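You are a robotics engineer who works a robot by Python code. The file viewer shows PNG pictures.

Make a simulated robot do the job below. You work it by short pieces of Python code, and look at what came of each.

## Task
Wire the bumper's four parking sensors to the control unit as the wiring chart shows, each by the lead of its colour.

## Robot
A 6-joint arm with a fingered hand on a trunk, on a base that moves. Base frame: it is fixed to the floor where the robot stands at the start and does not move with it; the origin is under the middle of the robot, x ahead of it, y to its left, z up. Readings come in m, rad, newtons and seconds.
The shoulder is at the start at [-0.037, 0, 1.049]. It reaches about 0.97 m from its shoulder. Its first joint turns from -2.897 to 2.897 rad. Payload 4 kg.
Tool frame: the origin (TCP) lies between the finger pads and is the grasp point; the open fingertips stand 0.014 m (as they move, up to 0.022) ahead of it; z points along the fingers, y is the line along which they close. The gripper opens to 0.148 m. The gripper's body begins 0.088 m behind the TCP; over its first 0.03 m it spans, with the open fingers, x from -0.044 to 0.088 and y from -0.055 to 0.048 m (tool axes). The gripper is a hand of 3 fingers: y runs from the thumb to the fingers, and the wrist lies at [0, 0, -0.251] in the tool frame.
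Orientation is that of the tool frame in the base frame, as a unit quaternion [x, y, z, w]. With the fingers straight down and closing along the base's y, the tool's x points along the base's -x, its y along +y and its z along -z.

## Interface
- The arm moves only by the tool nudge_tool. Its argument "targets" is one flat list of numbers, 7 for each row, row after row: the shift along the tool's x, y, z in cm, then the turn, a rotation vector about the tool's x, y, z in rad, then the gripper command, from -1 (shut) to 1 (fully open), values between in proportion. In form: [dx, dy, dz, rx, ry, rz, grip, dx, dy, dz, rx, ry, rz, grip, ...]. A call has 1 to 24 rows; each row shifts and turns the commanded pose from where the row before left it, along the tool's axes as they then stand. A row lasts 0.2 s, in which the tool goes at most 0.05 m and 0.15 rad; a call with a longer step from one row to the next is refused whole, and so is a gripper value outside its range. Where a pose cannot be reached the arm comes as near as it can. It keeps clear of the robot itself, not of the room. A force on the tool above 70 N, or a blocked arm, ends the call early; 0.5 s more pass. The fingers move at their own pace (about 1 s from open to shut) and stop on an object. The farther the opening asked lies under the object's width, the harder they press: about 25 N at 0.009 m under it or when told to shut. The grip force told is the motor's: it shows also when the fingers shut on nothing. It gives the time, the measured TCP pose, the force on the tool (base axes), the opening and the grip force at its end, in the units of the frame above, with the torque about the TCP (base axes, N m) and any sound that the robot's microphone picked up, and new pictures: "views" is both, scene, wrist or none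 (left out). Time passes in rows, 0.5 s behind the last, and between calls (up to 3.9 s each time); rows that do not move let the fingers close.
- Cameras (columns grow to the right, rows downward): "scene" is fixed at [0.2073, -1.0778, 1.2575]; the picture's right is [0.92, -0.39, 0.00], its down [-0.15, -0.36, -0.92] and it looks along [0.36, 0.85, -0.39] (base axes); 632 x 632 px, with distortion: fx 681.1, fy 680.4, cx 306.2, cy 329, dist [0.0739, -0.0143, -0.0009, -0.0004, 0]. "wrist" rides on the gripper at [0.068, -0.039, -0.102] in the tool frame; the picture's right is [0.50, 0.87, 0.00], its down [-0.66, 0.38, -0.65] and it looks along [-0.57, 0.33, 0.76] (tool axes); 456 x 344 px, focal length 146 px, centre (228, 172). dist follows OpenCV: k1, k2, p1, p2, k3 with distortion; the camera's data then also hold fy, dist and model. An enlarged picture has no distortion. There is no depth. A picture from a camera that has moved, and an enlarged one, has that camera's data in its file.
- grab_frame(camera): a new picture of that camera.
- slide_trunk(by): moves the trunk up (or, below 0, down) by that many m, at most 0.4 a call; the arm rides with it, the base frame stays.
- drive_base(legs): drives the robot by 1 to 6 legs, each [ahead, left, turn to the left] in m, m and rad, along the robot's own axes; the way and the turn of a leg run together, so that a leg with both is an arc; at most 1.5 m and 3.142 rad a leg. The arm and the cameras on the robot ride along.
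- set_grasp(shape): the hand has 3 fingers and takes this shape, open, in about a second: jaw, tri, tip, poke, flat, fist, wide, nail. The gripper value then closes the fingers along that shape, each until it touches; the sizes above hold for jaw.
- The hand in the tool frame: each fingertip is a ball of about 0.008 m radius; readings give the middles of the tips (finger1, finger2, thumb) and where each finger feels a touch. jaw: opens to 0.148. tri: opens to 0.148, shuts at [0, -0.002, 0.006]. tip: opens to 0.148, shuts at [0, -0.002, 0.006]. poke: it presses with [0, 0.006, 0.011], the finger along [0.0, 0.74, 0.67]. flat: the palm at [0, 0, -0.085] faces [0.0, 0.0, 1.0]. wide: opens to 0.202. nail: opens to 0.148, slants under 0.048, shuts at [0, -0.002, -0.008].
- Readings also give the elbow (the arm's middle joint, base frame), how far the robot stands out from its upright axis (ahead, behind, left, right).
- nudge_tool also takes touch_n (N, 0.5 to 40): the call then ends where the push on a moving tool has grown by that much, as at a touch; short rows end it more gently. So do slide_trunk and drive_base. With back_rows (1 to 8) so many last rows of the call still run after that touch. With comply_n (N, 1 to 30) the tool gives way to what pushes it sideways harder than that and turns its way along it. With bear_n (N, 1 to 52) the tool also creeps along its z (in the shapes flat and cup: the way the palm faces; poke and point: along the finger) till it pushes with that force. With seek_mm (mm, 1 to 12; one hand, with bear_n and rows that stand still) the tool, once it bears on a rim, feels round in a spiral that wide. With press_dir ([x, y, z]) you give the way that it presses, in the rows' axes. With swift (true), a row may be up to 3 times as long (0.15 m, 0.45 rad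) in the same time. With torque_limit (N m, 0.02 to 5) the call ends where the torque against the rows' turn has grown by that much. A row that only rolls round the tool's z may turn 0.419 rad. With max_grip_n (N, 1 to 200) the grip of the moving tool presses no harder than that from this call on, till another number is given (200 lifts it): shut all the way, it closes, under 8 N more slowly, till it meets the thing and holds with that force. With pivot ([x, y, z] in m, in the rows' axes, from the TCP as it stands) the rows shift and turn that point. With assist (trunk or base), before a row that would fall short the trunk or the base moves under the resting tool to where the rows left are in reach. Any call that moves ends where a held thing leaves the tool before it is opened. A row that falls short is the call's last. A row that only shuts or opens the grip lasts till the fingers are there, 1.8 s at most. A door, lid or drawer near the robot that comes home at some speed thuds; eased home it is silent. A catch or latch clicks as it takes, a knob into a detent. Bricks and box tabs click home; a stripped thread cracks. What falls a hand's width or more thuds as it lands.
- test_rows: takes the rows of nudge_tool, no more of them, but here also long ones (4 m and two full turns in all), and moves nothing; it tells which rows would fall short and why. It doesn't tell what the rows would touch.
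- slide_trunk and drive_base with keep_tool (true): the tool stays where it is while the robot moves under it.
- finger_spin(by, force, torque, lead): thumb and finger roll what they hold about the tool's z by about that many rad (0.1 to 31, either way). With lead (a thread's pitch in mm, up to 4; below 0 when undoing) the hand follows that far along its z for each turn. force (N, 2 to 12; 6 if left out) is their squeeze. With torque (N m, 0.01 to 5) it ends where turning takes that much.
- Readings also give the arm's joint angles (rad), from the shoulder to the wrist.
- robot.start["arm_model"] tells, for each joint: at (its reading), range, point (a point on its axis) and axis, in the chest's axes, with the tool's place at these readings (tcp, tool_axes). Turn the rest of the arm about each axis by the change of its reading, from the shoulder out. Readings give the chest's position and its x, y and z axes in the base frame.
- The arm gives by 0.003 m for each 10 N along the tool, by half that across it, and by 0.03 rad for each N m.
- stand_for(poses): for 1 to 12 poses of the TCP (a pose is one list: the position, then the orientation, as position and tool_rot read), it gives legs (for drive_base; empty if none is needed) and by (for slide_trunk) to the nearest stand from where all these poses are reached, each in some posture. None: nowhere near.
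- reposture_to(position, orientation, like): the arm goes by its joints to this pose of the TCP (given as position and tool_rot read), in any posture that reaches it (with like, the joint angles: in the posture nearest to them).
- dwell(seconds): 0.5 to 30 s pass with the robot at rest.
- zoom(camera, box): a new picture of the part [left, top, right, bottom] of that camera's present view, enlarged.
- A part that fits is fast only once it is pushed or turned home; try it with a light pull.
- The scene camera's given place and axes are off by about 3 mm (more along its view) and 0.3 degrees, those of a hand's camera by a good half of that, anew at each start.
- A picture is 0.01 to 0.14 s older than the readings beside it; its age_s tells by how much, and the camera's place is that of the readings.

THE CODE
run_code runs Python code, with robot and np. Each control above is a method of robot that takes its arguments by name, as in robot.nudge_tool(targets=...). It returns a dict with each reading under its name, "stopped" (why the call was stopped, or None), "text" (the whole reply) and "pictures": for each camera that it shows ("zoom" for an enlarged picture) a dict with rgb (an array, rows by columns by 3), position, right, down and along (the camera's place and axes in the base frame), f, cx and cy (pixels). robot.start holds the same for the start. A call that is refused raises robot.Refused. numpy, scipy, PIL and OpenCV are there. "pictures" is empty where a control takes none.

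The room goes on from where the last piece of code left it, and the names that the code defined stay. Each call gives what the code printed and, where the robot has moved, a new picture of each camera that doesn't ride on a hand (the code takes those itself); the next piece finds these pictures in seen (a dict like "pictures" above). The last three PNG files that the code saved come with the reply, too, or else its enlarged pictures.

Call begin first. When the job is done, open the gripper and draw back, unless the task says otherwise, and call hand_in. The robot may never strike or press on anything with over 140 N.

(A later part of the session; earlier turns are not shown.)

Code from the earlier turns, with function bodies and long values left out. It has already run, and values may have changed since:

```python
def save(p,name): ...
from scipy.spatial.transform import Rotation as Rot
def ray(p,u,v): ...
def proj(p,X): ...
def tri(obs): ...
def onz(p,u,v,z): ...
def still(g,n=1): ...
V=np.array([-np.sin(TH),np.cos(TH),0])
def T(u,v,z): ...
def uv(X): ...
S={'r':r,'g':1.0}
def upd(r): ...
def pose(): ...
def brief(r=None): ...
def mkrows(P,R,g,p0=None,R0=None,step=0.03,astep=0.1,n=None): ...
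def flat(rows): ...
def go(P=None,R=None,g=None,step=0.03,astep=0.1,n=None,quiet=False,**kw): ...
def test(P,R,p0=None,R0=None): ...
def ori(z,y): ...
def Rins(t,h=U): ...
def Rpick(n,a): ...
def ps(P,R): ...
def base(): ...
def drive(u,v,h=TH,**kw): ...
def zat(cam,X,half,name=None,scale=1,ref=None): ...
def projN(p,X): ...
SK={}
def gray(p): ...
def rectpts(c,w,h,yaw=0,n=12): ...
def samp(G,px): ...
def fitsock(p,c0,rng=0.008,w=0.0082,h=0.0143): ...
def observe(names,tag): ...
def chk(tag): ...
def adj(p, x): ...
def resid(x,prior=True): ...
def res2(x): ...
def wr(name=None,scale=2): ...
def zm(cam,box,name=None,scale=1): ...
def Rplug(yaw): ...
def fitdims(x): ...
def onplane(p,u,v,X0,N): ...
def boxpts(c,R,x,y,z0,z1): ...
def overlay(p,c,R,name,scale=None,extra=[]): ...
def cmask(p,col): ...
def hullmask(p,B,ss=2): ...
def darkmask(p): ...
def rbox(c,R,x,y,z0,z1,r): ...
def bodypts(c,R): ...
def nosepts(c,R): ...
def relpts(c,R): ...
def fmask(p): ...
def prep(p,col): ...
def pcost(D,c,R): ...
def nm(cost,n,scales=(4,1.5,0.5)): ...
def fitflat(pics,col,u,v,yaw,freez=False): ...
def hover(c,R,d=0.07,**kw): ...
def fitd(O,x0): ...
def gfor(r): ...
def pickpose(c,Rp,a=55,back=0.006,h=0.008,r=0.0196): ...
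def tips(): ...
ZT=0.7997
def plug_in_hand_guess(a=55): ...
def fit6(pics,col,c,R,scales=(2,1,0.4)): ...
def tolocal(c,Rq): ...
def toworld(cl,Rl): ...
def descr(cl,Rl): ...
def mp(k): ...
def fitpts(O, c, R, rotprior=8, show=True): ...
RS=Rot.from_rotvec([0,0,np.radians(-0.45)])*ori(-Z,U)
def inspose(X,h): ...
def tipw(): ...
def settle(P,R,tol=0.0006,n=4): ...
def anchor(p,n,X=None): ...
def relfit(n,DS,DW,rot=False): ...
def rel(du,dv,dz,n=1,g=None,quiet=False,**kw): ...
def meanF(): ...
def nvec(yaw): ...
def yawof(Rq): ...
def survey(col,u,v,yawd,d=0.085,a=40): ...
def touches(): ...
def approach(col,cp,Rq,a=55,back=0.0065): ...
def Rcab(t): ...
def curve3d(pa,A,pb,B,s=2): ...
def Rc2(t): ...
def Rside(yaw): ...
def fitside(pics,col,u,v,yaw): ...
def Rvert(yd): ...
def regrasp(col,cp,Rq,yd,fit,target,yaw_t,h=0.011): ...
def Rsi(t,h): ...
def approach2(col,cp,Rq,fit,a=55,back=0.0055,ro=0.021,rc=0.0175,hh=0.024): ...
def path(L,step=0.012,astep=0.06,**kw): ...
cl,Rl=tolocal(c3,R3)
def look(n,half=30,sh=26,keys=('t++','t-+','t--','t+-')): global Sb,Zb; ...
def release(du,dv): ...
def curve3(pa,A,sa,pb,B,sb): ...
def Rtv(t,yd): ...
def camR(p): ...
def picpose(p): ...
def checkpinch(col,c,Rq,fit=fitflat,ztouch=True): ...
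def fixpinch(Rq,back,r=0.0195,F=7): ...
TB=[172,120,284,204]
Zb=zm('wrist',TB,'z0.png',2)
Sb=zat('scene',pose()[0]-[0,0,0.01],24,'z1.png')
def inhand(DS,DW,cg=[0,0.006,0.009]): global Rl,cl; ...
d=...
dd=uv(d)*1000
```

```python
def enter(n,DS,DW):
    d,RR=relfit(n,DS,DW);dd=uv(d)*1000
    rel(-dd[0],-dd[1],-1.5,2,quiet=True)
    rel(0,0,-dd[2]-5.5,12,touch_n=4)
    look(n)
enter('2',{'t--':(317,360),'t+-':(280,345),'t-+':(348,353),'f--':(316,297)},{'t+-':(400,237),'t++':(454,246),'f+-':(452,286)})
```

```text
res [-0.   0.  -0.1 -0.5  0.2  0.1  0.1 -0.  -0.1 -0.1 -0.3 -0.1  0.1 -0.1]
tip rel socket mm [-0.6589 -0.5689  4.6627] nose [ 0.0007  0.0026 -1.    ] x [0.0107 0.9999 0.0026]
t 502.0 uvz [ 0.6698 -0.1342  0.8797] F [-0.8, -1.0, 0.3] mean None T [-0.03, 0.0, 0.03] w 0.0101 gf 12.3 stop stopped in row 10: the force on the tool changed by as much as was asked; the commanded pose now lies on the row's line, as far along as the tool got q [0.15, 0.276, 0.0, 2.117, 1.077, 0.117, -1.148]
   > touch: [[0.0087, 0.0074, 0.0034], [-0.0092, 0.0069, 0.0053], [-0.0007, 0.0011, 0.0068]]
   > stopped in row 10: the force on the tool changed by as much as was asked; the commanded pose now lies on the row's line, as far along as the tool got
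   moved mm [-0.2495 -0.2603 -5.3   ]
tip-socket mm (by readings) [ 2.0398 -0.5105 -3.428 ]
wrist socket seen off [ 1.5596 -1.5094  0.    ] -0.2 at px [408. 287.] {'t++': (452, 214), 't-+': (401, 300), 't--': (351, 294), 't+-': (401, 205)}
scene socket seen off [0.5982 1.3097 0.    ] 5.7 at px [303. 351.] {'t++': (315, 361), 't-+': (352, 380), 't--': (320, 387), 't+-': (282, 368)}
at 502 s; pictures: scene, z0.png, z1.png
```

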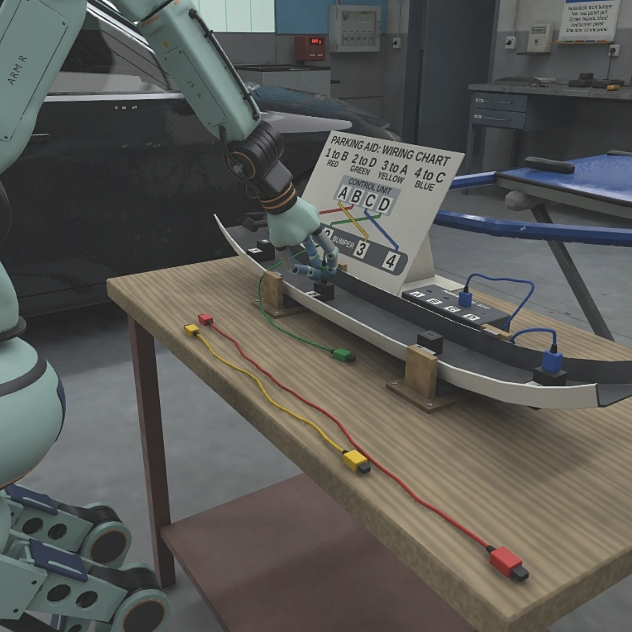

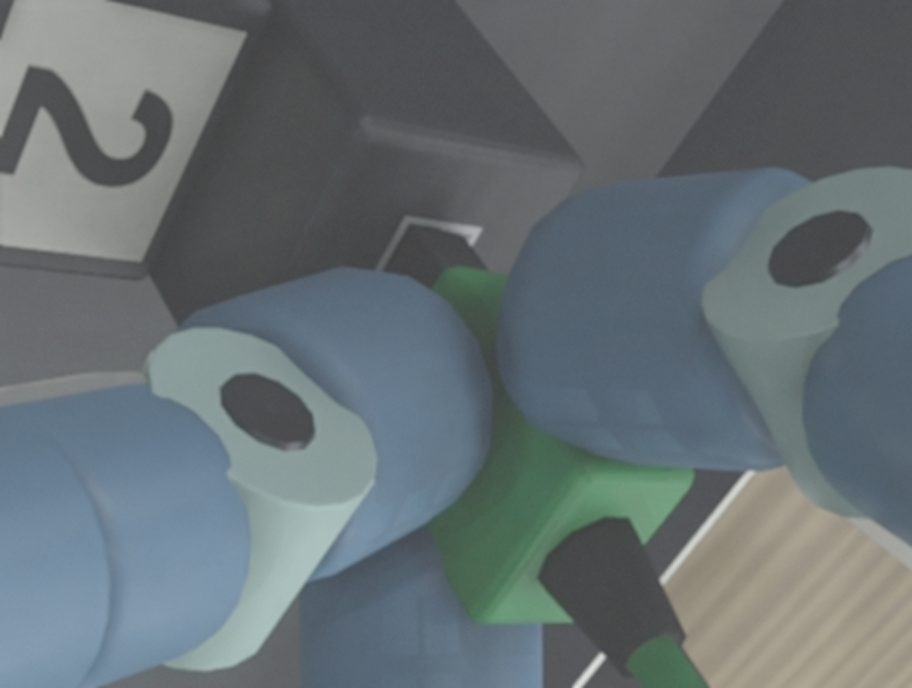

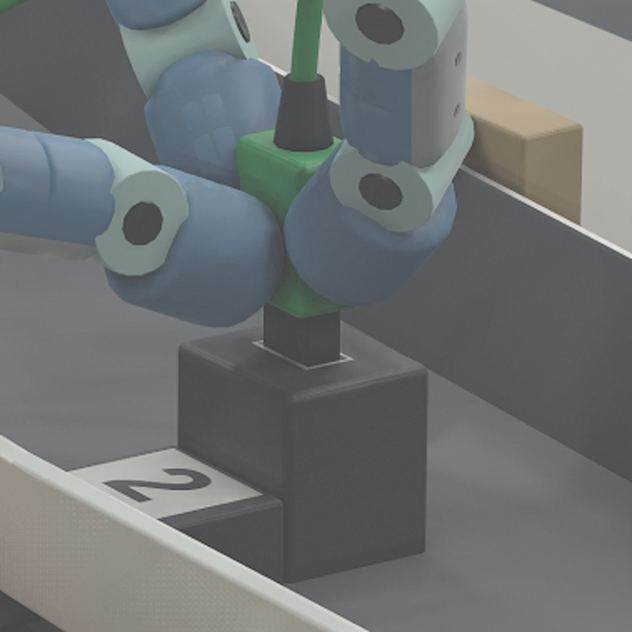

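```python
rel(0,0,0,2,max_grip_n=20,quiet=True)
rel(0,0,-15,18,touch_n=17);print(S['r']['fingertips'])
look('2')
```

```text
t 507.0 uvz [ 0.6683 -0.135   0.8694] F [-2.7, -2.3, 11.3] mean None T [0.05, -0.09, -0.02] w 0.01 gf 19.9 stop None q [0.148, 0.298, 0.0, 2.122, 1.358, 0.105, -1.429]
   > touch: [[0.0085, 0.0073, 0.0041], [-0.0091, 0.0068, 0.0039], [-0.0001, 0.0014, 0.0049]]
   > heard: snap
   moved mm [ -1.6521  -0.7215 -10.    ]
[[0.0145, 0.0069, 0.004], [-0.0143, 0.0071, 0.0042], [-0.0009, -0.0029, 0.0032]]
tip-socket mm (by readings) [  0.6465  -1.2746 -13.6561]
wrist socket seen off [0.2095 5.2133 0.    ] -3.0 at px [462. 249.] {'t++': (412, 164), 't-+': (361, 251), 't--': (310, 244), 't+-': (360, 156)}
scene socket seen off [-5.8164  3.9677  0.    ] -1.8 at px [269. 317.] {'t++': (321, 393), 't-+': (359, 412), 't--': (326, 419), 't+-': (289, 400)}
at 507 s; pictures: scene, z0.png, z1.png
```

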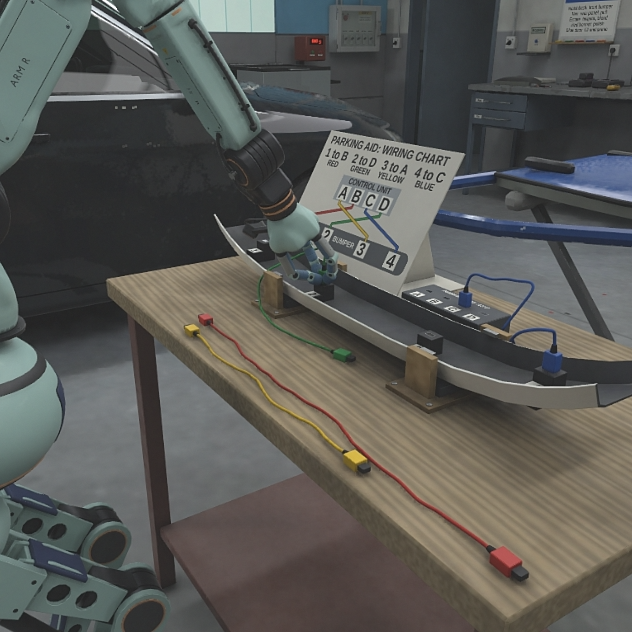

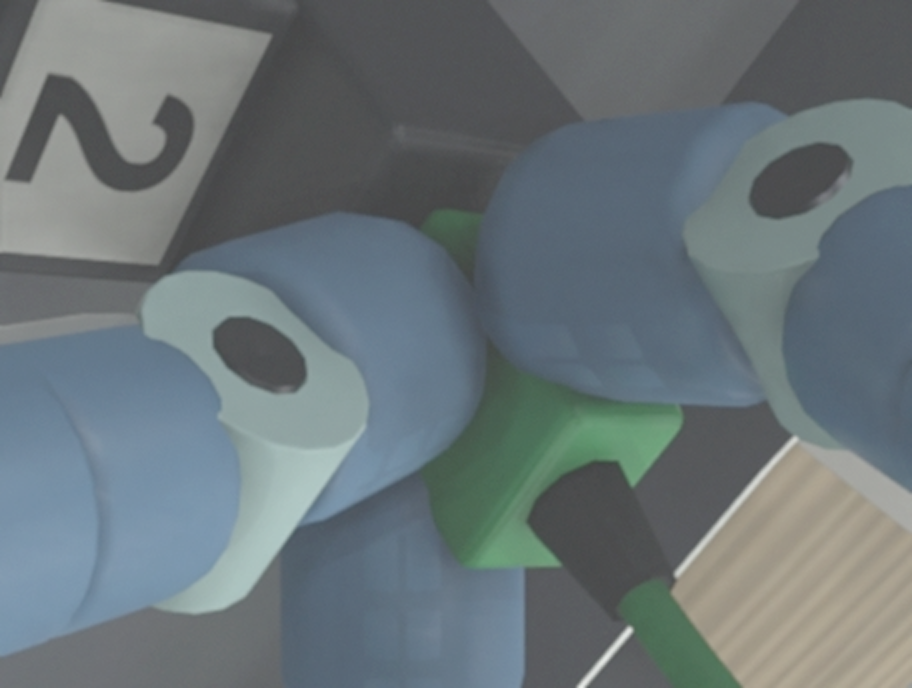

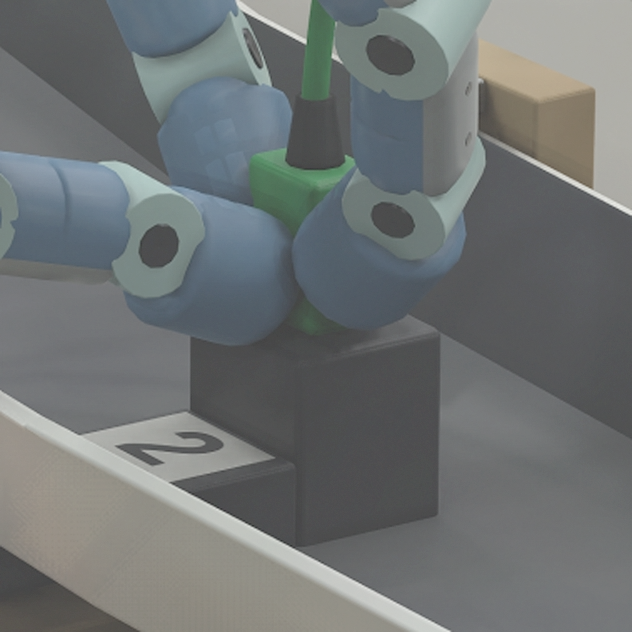

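```python
rel(0,0,-3,5,touch_n=7)
rel(0,0,6,3)
release(-25,0)
go(T(0.53,-0.25,1.0),Rins(0),g=0.5,quiet=True)
Wd=wr('w.png');zm('scene',[220,210,420,410],'z0.png');zat('scene',SK['2']+[0,0,0.01],18,'z1.png')
```

```text
t 508.5 uvz [ 0.6684 -0.1348  0.8691] F [-3.9, -3.7, 15.6] mean None T [-0.03, -0.09, -0.02] w 0.0108 gf 20.3 stop None q [0.147, 0.3, 0.0, 2.122, 1.389, 0.101, -1.459]
   > touch: [[0.009, 0.0066, 0.0033], [-0.0095, 0.0067, 0.0043], [0.0002, 0.0025, 0.0057]]
   moved mm [ 0.1335  0.1794 -0.3   ]
t 509.6 uvz [ 0.6684 -0.1347  0.8699] F [-3.3, -5.0, 4.5] mean None T [-0.06, -0.03, -0.05] w 0.0095 gf 19.7 stop None q [0.148, 0.297, 0.0, 2.119, 1.285, 0.106, -1.351]
   > touch: [[0.0089, 0.0076, 0.0036], [-0.0088, 0.0064, 0.0045], [0.0, 0.0015, 0.0075]]
   moved mm [0.0175 0.0985 0.8   ]
t 511.2 uvz [ 0.6707 -0.1331  0.8733] F [0.1, -0.6, 0.6] mean None T [0.02, -0.03, 0.02] w 0.0291 gf 0.0 stop None q [0.15, 0.291, 0.0, 2.112, 1.173, 0.115, -1.243]
   moved mm [0.0877 0.4923 2.7   ]
t 516.3 uvz [ 0.6388 -0.1332  0.9755] F [0.7, 0.2, 0.4] mean None T [-0.01, -0.02, 0.0] w 0.0291 gf 0.0 stop None q [0.169, 0.026, 0.0, 2.136, 0.394, 0.311, -0.463]
   moved mm [-23.7536   1.7934  69.8   ]
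at 518 s; pictures: scene, w.png, z0.png, z1.png
```

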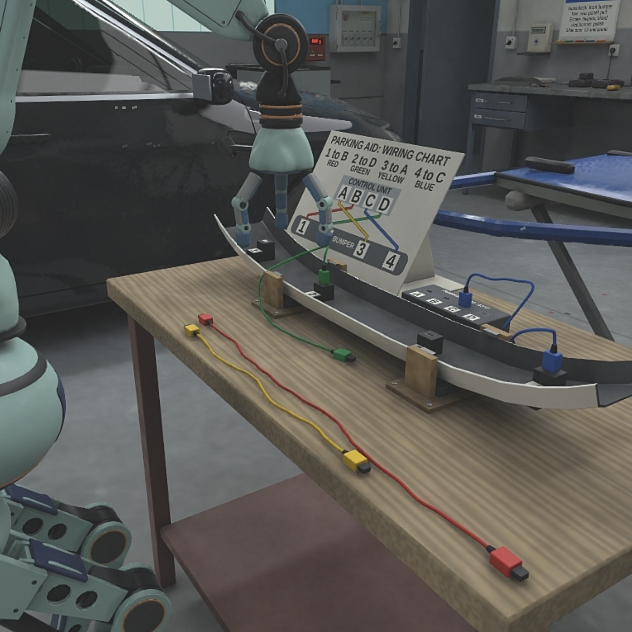

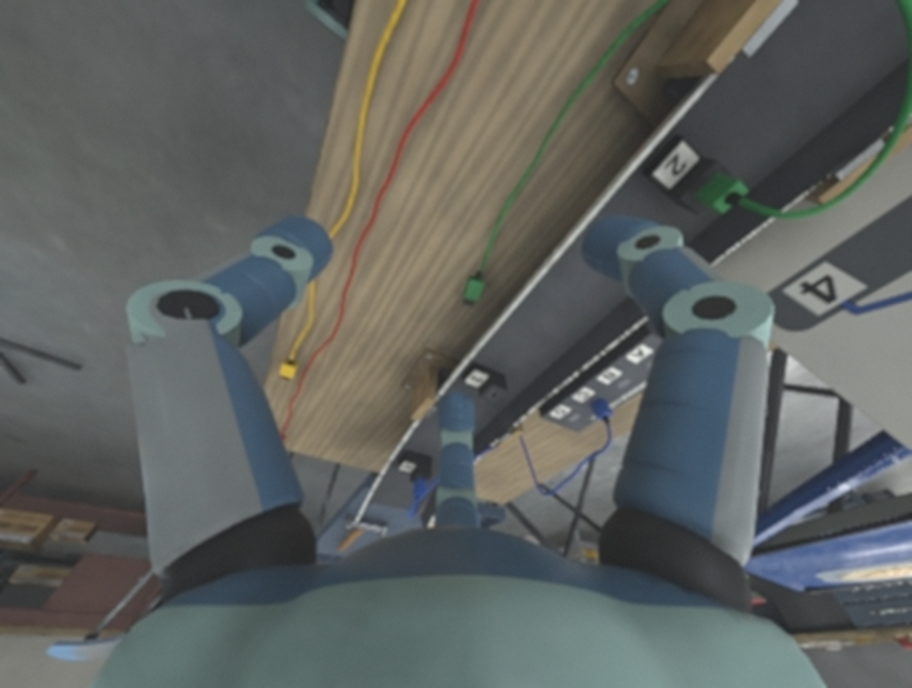

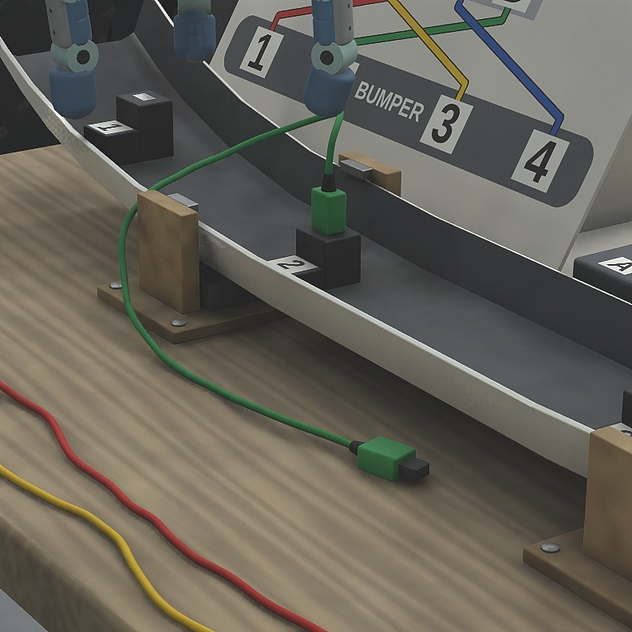

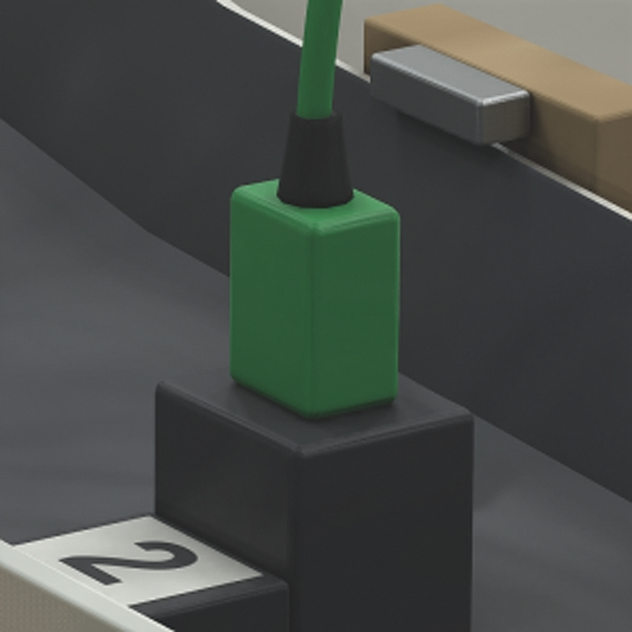

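```python
c0=onz(Wd,473/2,289/2,0.806)
go(c0+T(-0.03,0,0.11),Rins(5),g=0.0,quiet=True)
We=wr('w.png');Zq=zat('wrist',c0,40);cp,Rq=fitflat([Zq],'green',*uv(c0)[:2],np.radians(-75));overlay(Zq,cp,Rq,'z0.png')
Sd=zm('scene',[220,210,420,410])
def flange(p,px,z): return uv(onz(p,*px,z))
for z in (0.845,0.85,0.855,0.86):print(z,flange(Sd,(450,357),z),flange(Sd,(530,398),z),flange(Wd,(510/2,300/2),z),flange(Wd,(560/2,242/2),z))
```

```text
green [ 0.5891 -0.3189  0.8057] yaw -75.3 cost -1.384
0.845 [ 0.6388 -0.3019  0.845 ] [ 0.6398 -0.3636  0.845 ] [ 0.6148 -0.293   0.845 ] [ 0.6164 -0.223   0.845 ]
0.85 [ 0.6313 -0.3114  0.85  ] [ 0.6323 -0.3724  0.85  ] [ 0.6123 -0.2908  0.85  ] [ 0.6139 -0.2222  0.85  ]
0.855 [ 0.6238 -0.3209  0.855 ] [ 0.6248 -0.3811  0.855 ] [ 0.6098 -0.2887  0.855 ] [ 0.6113 -0.2214  0.855 ]
0.86 [ 0.6163 -0.3304  0.86  ] [ 0.6173 -0.3899  0.86  ] [ 0.6073 -0.2865  0.86  ] [ 0.6088 -0.2206  0.86  ]
at 519 s; pictures: scene, w.png, z0.png
```

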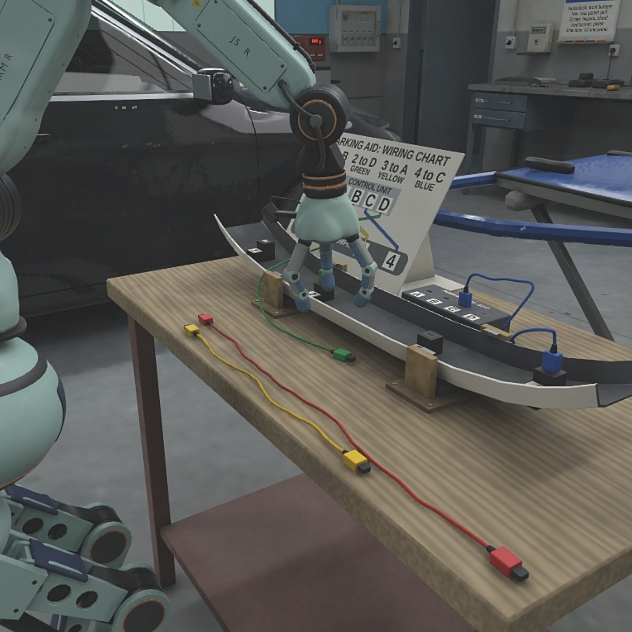

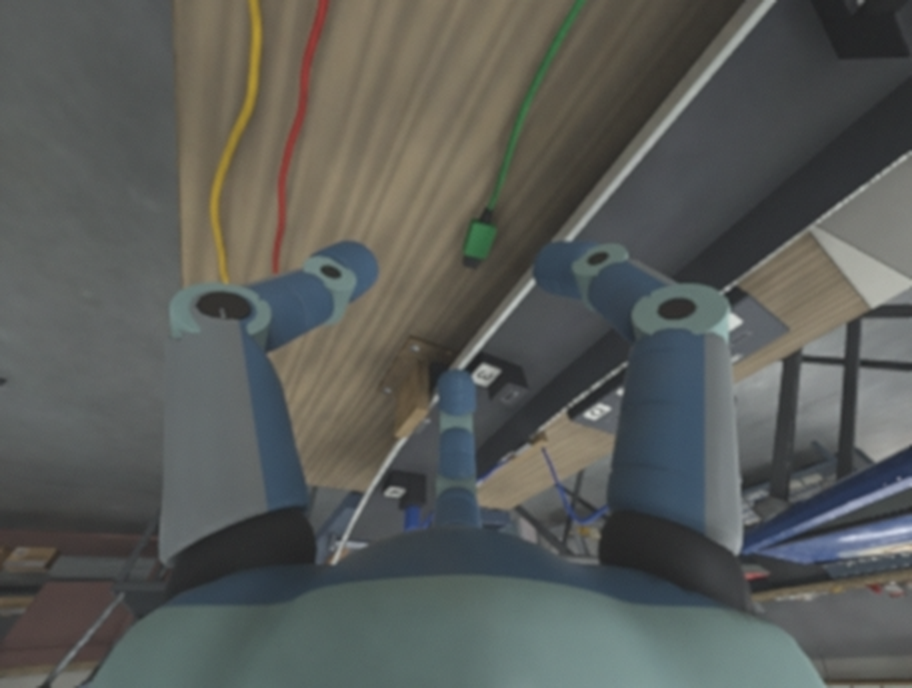

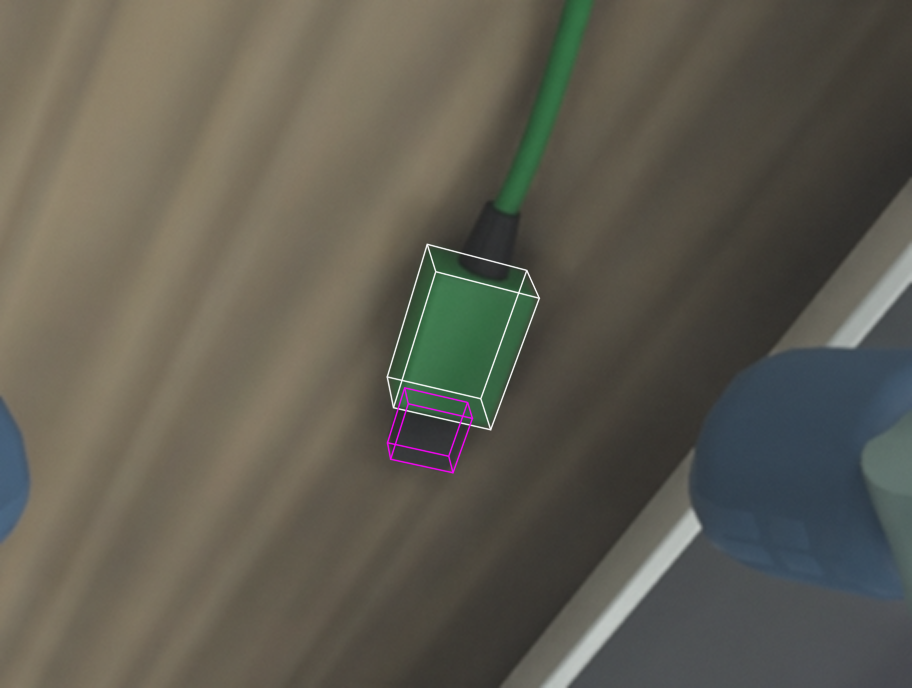

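```python
for a in [(492,205),(505,160),(520,115),(545,60),(583,0)]: print(uv(onz(We,a[0]/2,a[1]/2,ZT+0.002)))
Xc=onz(We,528/2,95/2,ZT+0.002);print(uv(Xc))
Rg=Rvert(5);Pg=Xc+T(0.001,0,0.013)
go(Pg+[0,0,0.08],Rg,g=gfor(0.017),quiet=True)
go(Pg+[0,0,0.012],Rg,step=0.006,touch_n=3,quiet=True)
rel(0,0,-18,18,touch_n=4)
zat('wrist',Xc,45,'z0.png',2)
rel(0,0,0,6,g=-1,max_grip_n=15);print(S['r']['fingertips'])
zat('wrist',Xc,45,'z1.png',2)
rel(-8,3,6,3,touch_n=4)
zat('scene',Xc+T(0,-0.03,0.01),60,'z2.png')
```

```text
[ 0.5853 -0.2953  0.8017]
[ 0.5769 -0.2688  0.8017]
[ 0.571  -0.2461  0.8017]
[ 0.568  -0.2212  0.8017]
[ 0.5699 -0.1959  0.8017]
[ 0.5693 -0.2368  0.8017]
t 527.3 uvz [ 0.5714 -0.2365  0.8155] F [1.0, 0.2, 2.2] mean None T [0.03, 0.03, -0.03] w 0.0176 gf 0.1 stop stopped in row 16: the force on the tool changed by as much as was asked; the commanded pose now lies on the row's line, as far along as the tool got q [0.36, 0.442, 0.0, 1.944, 0.12, 0.592, -0.546]
   > touch: [-, -, [-0.0012, -0.0179, 0.0146]]
   > stopped in row 16: the force on the tool changed by as much as was asked; the commanded pose now lies on the row's line, as far along as the tool got
   moved mm [ -0.7904  -1.586  -10.6   ]
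t 528.9 uvz [ 0.5711 -0.2353  0.8153] F [0.8, -0.2, 4.7] mean [0.3, -0.73, 4.22] T [-0.04, -0.03, 0.03] w 0.0002 gf 14.8 stop None q [0.358, 0.438, 0.0, 1.946, 0.119, 0.592, -0.543]
   > touch: [-, [-0.0075, 0.0005, 0.0154], [-0.0014, -0.0062, 0.0153]]
   moved mm [-0.2993  1.1706 -0.2   ]
[[0.0058, 0.0035, 0.0061], [-0.0076, 0.0044, 0.0065], [-0.0004, -0.0054, 0.0073]]
t 530.0 uvz [ 0.5639 -0.2325  0.8211] F [0.3, -0.5, 0.3] mean None T [0.03, 0.04, -0.02] w 0.0002 gf 15.4 stop None q [0.358, 0.414, 0.0, 1.974, 0.12, 0.59, -0.546]
   moved mm [-7.2192  2.8095  5.8   ]
at 530 s; pictures: scene, z0.png, z1.png, z2.png
```

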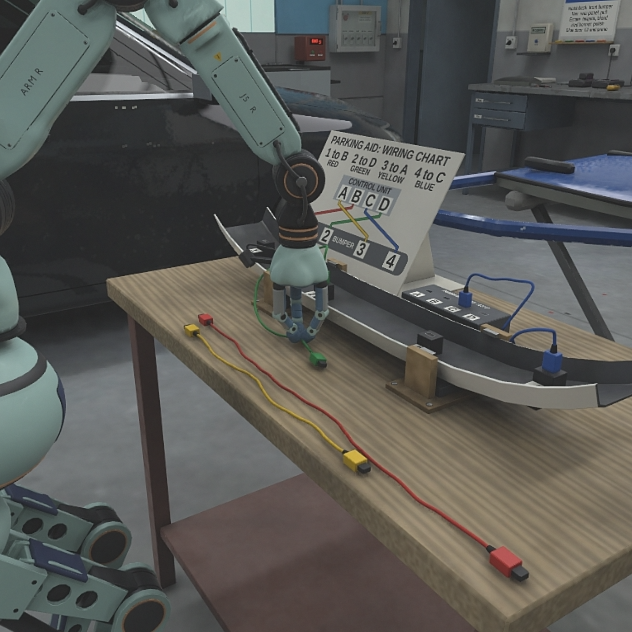

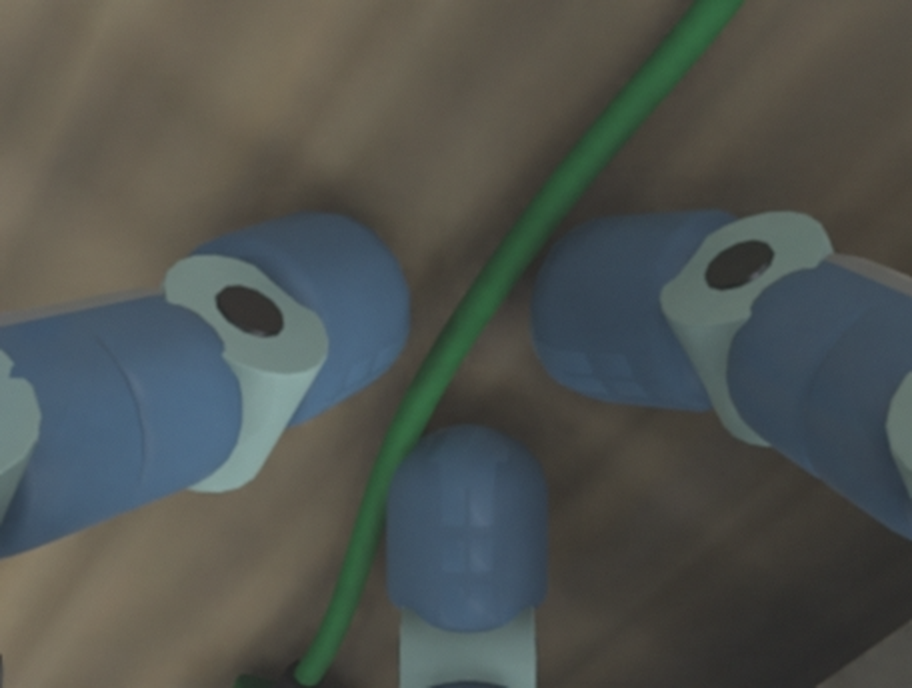

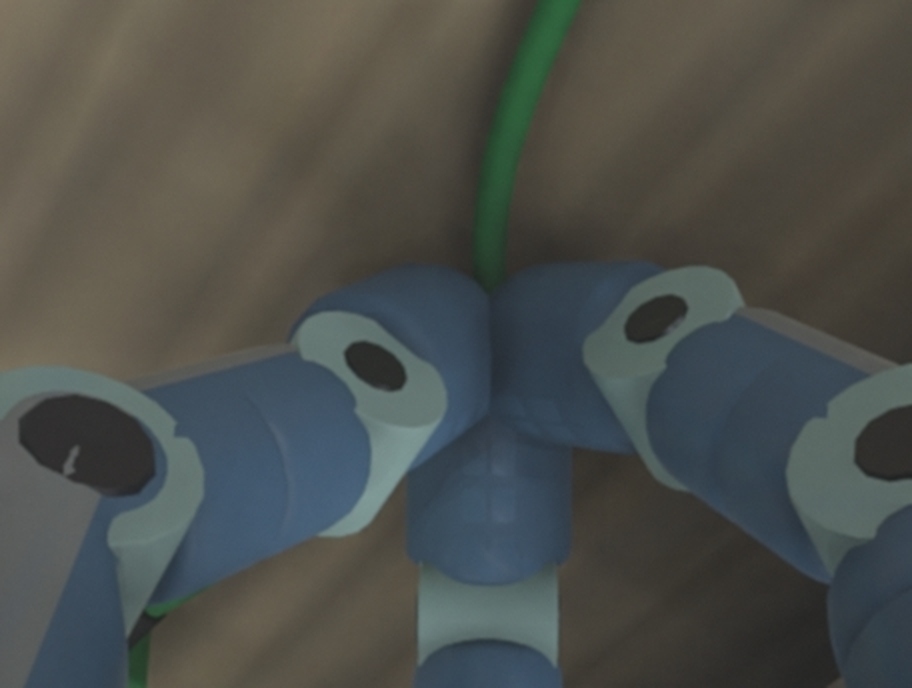

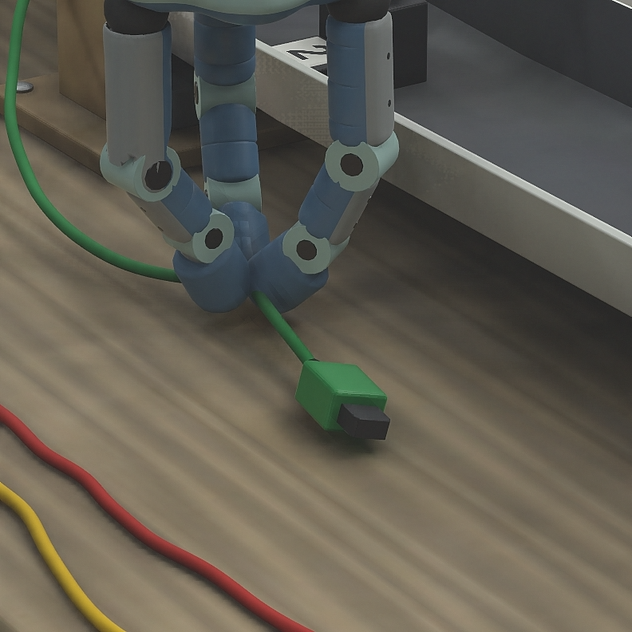

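```python
rel(-35,0,0,6,quiet=True)
rel(0,0,-8,8,touch_n=2.5)
rel(0,0,0,3,g=gfor(0.025),quiet=True)
rel(0,-30,80,6,g=gfor(0.04),quiet=True)
We=wr('w.png');Sd=zm('scene',[220,230,420,430],'z1.png')
```

```text
t 534.5 uvz [ 0.5286 -0.2332  0.8167] F [0.8, -0.5, 0.8] mean None T [0.01, 0.0, 0.01] w 0.0002 gf 15.4 stop stopped in row 6: the force on the tool changed by as much as was asked; the commanded pose now lies on the row's line, as far along as the tool got q [0.389, 0.372, 0.0, 2.087, 0.145, 0.52, -0.602]
   > touch: [-, [-0.0074, -0.0001, 0.0148], -]
   > stopped in row 6: the force on the tool changed by as much as was asked; the commanded pose now lies on the row's line, as far along as the tool got
   moved mm [-0.3898 -1.0479 -3.1   ]
at 538 s; pictures: scene, w.png, z1.png
```

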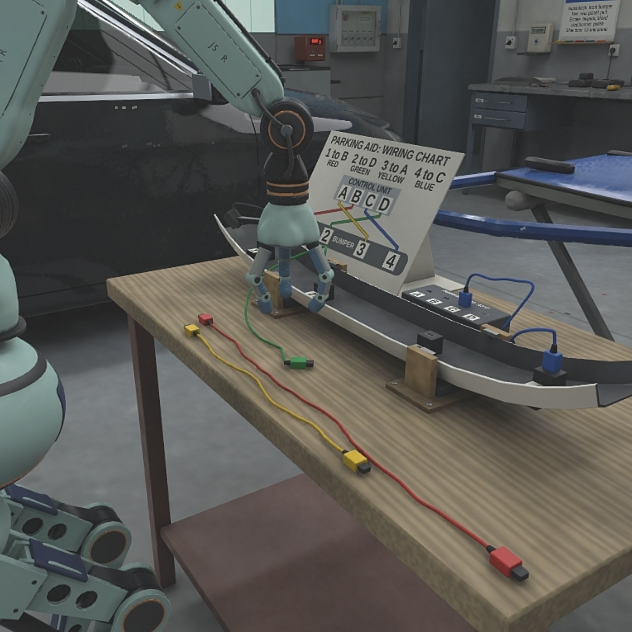

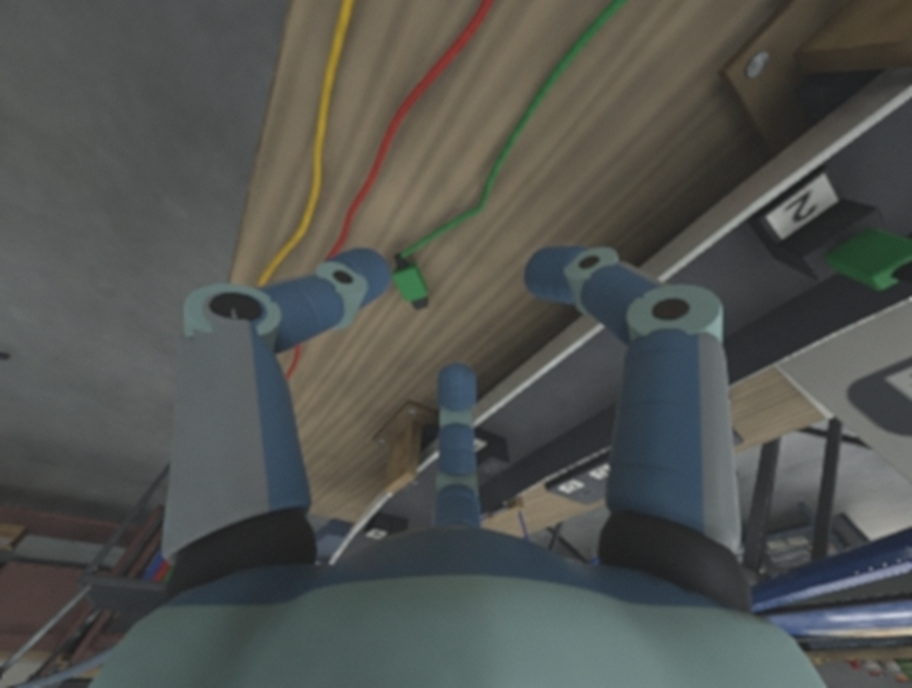

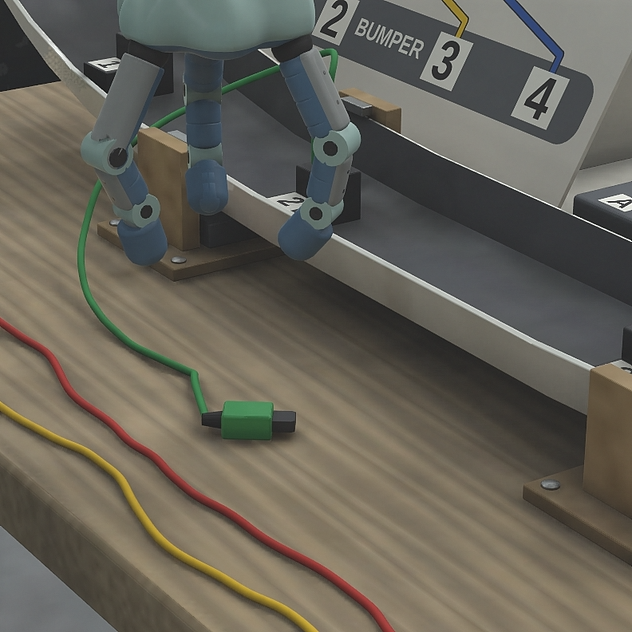

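```python
c0=onz(We,410/2,285/2,0.806);Zq=zat('wrist',c0,40);Sq=zat('scene',c0,40)
cp,Rq=fitflat([Zq],'green',*uv(c0)[:2],np.radians(-35));overlay(Sq,cp,Rq,'z3.png')
go(cp+[0,0,0.12],Rvert(-60),g=gfor(0.025),quiet=True)
go(cp+[0,0,0.10],Rvert(np.degrees(yawof(Rq))-90),quiet=True)
cp,Rq=regrasp('green',cp,Rq,np.degrees(yawof(Rq))-90,fitflat,(0.528,-0.335),-92,h=0.0095)
zat('scene',cp,70,'z0.png')
```

```text
green [ 0.5172 -0.3049  0.8057] yaw -38.4 cost -1.36
green [ 0.5152 -0.3032  0.8057] yaw -36.9 cost -1.514
t 548.4 uvz [ 0.5161 -0.3029  0.8181] F [1.0, -0.3, -0.1] mean [-0.03, 0.06, 0.06] T [0.0, -0.05, 0.0] w 0.0209 gf 6.5 stop None q [0.545, 0.415, 0.0, 2.019, 0.175, 0.557, 1.552]
   > touch: [[0.0116, 0.0038, 0.0067], [-0.0113, 0.0062, 0.0073], [0.0004, -0.0123, 0.006]]
   moved mm [-0.0985  0.0175  0.2   ]
[[0.0121, 0.0086, 0.0038], [-0.0138, 0.01, 0.0058], [-0.0002, -0.0184, 0.0065]]
green [ 0.5189 -0.3007  0.8057] yaw -24.4 cost -1.342
green [ 0.5265 -0.3324  0.8057] yaw -94.8 cost -1.441
at 558 s; pictures: scene, z2.png, z1.png, z0.png
```

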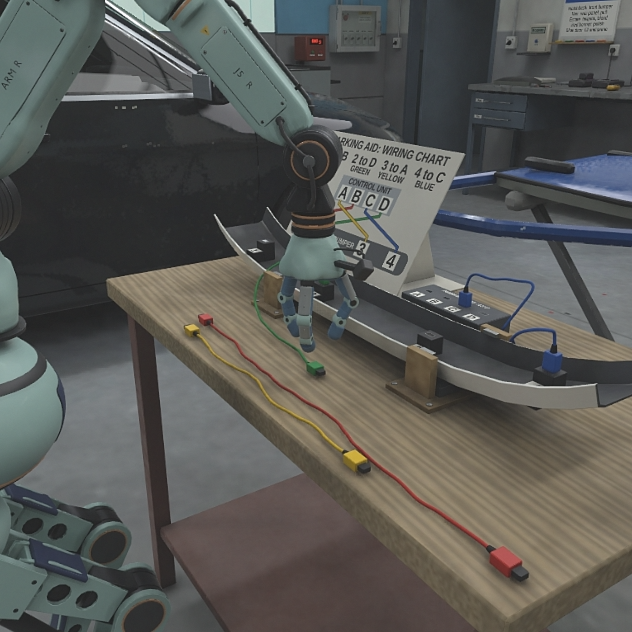

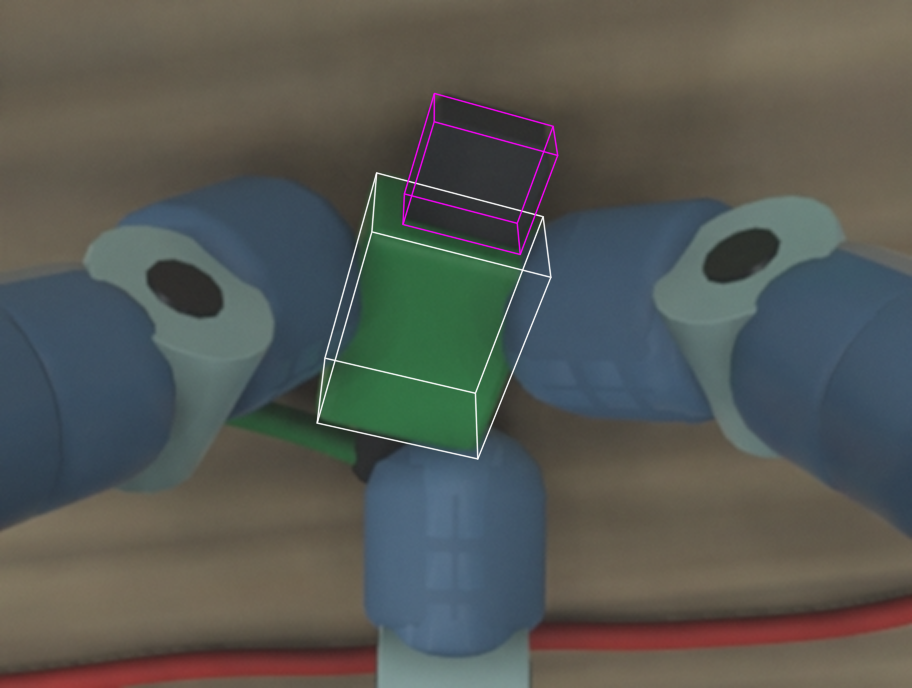

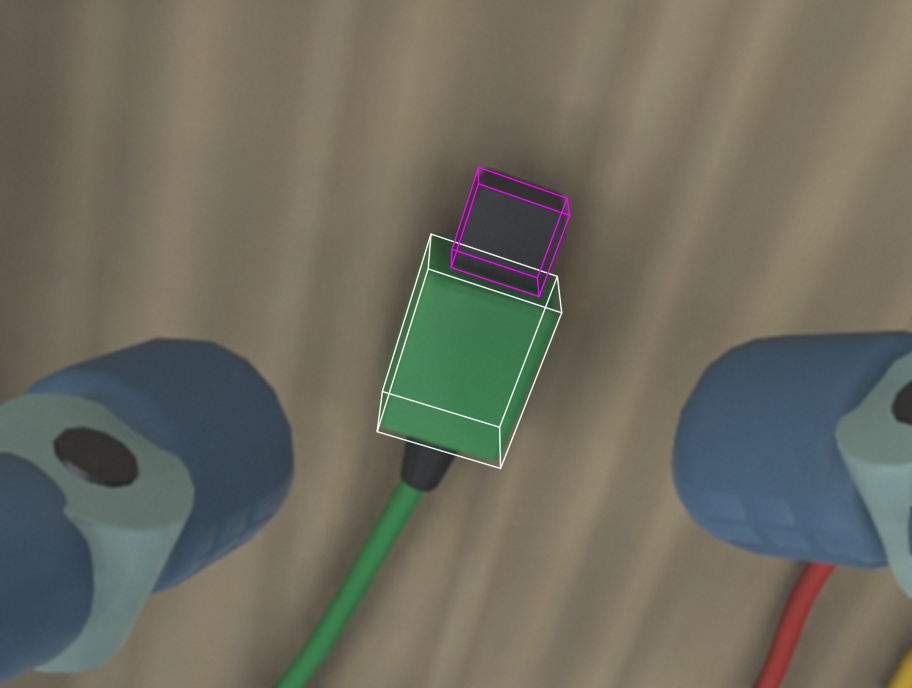

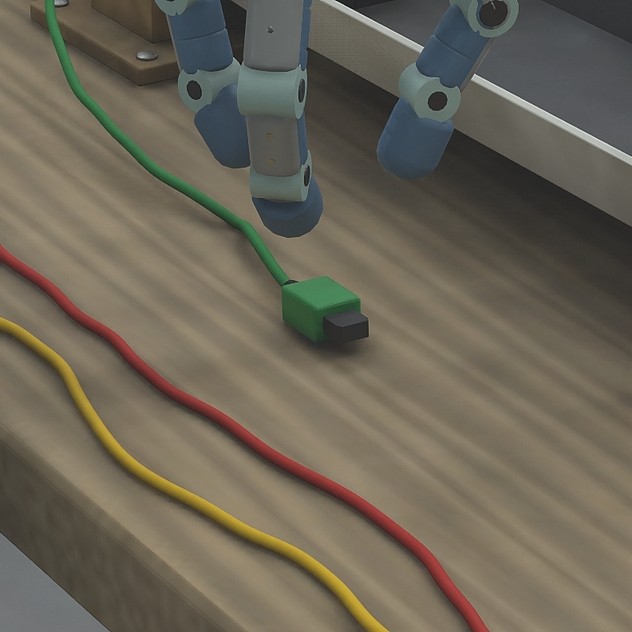

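```python
go(cp+[0,0,0.14],Rvert(-60),quiet=True)
go(cp+[0,0,0.14],Rvert(40),quiet=True)
go(cp+T(0,0.02,0.14),Rpick(-V,25),quiet=True)
cp2,Rq2=approach2('green',cp,Rq,fitflat,ro=0.0225,rc=0.021,hh=0.018,back=0.005)
fixpinch(Rq2,0.0055,r=0.0205)
cp3,Rq3=checkpinch('green',cp2,Rq2)
```

```text
green [ 0.5282 -0.3347  0.8057] yaw -93.0 cost -1.22
t 578.1 uvz [ 0.5285 -0.3301  0.8206] F [-1.0, 0.3, 1.4] mean None T [0.02, 0.01, 0.01] w 0.0302 gf 0.0 stop stopped in row 15: the force on the tool changed by as much as was asked; the commanded pose now lies on the row's line, as far along as the tool got q [0.119, 0.593, 0.0, 2.112, -1.436, 0.949, -0.312]
   > touch: [[0.0237, 0.0187, 0.011], [-0.0224, 0.0188, 0.0106], -]
   > stopped in row 15: the force on the tool changed by as much as was asked; the commanded pose now lies on the row's line, as far along as the tool got
   err mm [0.6356 0.0694 5.8574] deg 0.37
[array([ 0.5076, -0.3272,  0.8074]), array([ 0.5485, -0.3297,  0.8085]), array([ 0.5267, -0.3484,  0.8366])]
dz -0.9
green [ 0.528  -0.3339  0.8057] yaw -92.3 cost -0.578
pinch mid in plug frame mm (x, down, nose) [ 0.979  -2.2    -7.0583] yaw err 1.7
t 583.2 uvz [ 0.5277 -0.3312  0.8196] F [-0.2, -2.6, 5.5] mean None T [0.02, 0.07, 0.04] w 0.0243 gf 0.0 stop stopped in row 12: the force on the tool changed by as much as was asked; the commanded pose now lies on the row's line, as far along as the tool got q [0.12, 0.597, 0.0, 2.108, -1.442, 0.949, -0.311]
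   > touch: [[0.0196, 0.0171, 0.011], [-0.0202, 0.0172, 0.0114], -]
   > stopped in row 12: the force on the tool changed by as much as was asked; the commanded pose now lies on the row's line, as far along as the tool got
   moved mm [ 0.0877  0.4923 -4.7   ]
[[0.0163, 0.0099, 0.0065], [-0.0171, 0.0097, 0.0063], [0.0002, -0.0207, 0.0057]]
dz -1.2
green [ 0.5284 -0.3342  0.8057] yaw -93.1 cost -0.608
pinch mid in plug frame mm (x, down, nose) [ 0.0848 -2.2    -3.6778] yaw err 0.9
at 583 s; pictures: scene, z0.png
```

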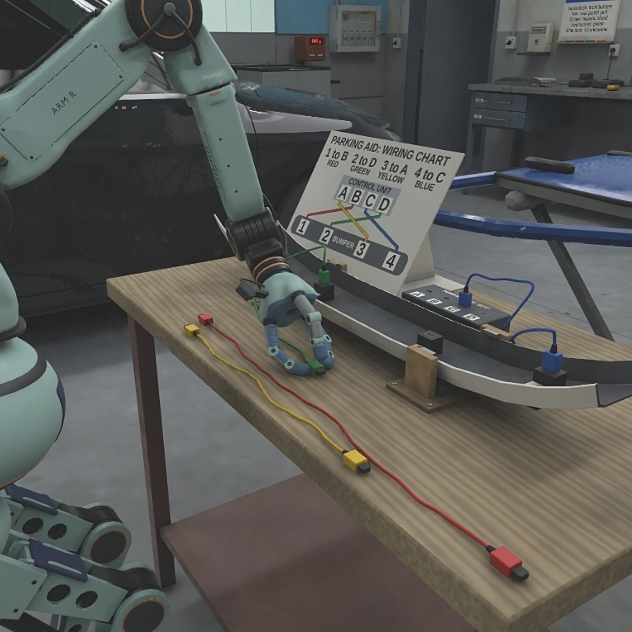

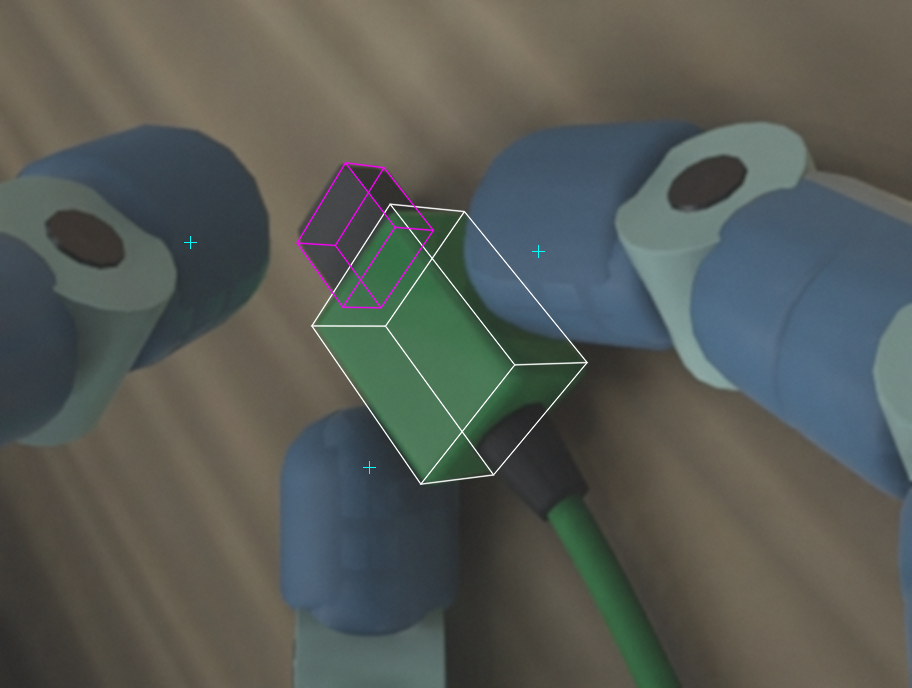

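```python
rel(0,0,2,1,g=gfor(0.023),quiet=True)
fixpinch(Rq3,0.0066,r=0.0205)
cp3,Rq3=checkpinch('green',cp2,Rq2)
def closelift():
    rel(0,0,0,8,g=-1,max_grip_n=12);print(S['r']['fingertips'])
    zm('wrist',TB,'z1.png',2)
    rel(0,0,20,5);print(S['r']['fingertips'])
    upd(robot.dwell(seconds=3));print(S['r']['fingertips'],touches(),S['r']['width'])
    zm('wrist',TB,'z2.png',2)
if -0.0078<S['l'][2]<-0.005: closelift()
```

```text
t 588.6 uvz [ 0.5285 -0.3284  0.819 ] F [0.2, -1.0, 6.7] mean None T [-0.02, -0.03, 0.03] w 0.0237 gf 0.0 stop stopped in row 12: the force on the tool changed by as much as was asked; the commanded pose now lies on the row's line, as far along as the tool got q [0.115, 0.597, 0.0, 2.108, -1.436, 0.953, -0.309]
   > touch: [[0.0193, 0.0156, 0.0105], [-0.0199, 0.0161, 0.0112], -]
   > stopped in row 12: the force on the tool changed by as much as was asked; the commanded pose now lies on the row's line, as far along as the tool got
   moved mm [-0.0701 -0.3938 -4.5   ]
[[0.017, 0.0092, 0.0064], [-0.017, 0.0091, 0.0061], [0.0003, -0.0215, 0.0064]]
dz -0.2
green [ 0.5289 -0.3347  0.8057] yaw -93.4 cost -0.782
pinch mid in plug frame mm (x, down, nose) [-0.0634 -2.2    -6.0507] yaw err 0.4
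t 591.6 uvz [ 0.5281 -0.3288  0.8178] F [-0.7, 0.2, -0.4] mean [-0.1, 0.04, 1.22] T [0.0, 0.01, 0.03] w 0.0084 gf 12.0 stop None q [0.115, 0.6, 0.0, 2.108, -1.436, 0.951, -0.307]
   > touch: [[0.0092, 0.0056, 0.0059], [-0.0088, 0.0062, 0.0056], [-0.0005, 0.0002, 0.0077]]
   moved mm [-0.383  -0.4396 -1.2   ]
[[0.0144, 0.0057, 0.005], [-0.0139, 0.0062, 0.0059], [-0.0003, -0.004, 0.0041]]
t 593.1 uvz [ 0.5298 -0.328   0.8381] F [0.6, 0.7, -0.5] mean None T [0.02, -0.02, -0.03] w 0.0082 gf 12.7 stop None q [0.115, 0.55, 0.0, 2.119, -1.408, 0.956, -0.356]
   > touch: [[0.0097, 0.0058, 0.0058], [-0.0093, 0.0062, 0.0049], [0.0002, -0.0005, 0.0071]]
   moved mm [ 1.6697  0.8199 20.3   ]
[[0.0134, 0.0059, 0.006], [-0.0139, 0.0062, 0.0059], [-0.0003, -0.004, 0.0041]]
[[0.014, 0.0056, 0.0049], [-0.0144, 0.0067, 0.0053], [-0.0003, -0.004, 0.0041]] touch: [[0.0092, 0.0058, 0.0047], [-0.009, 0.0058, 0.0057], [0.0, 0.0003, 0.0073]] 0.008
at 596 s; pictures: scene, z0.png, z1.png, z2.png
```

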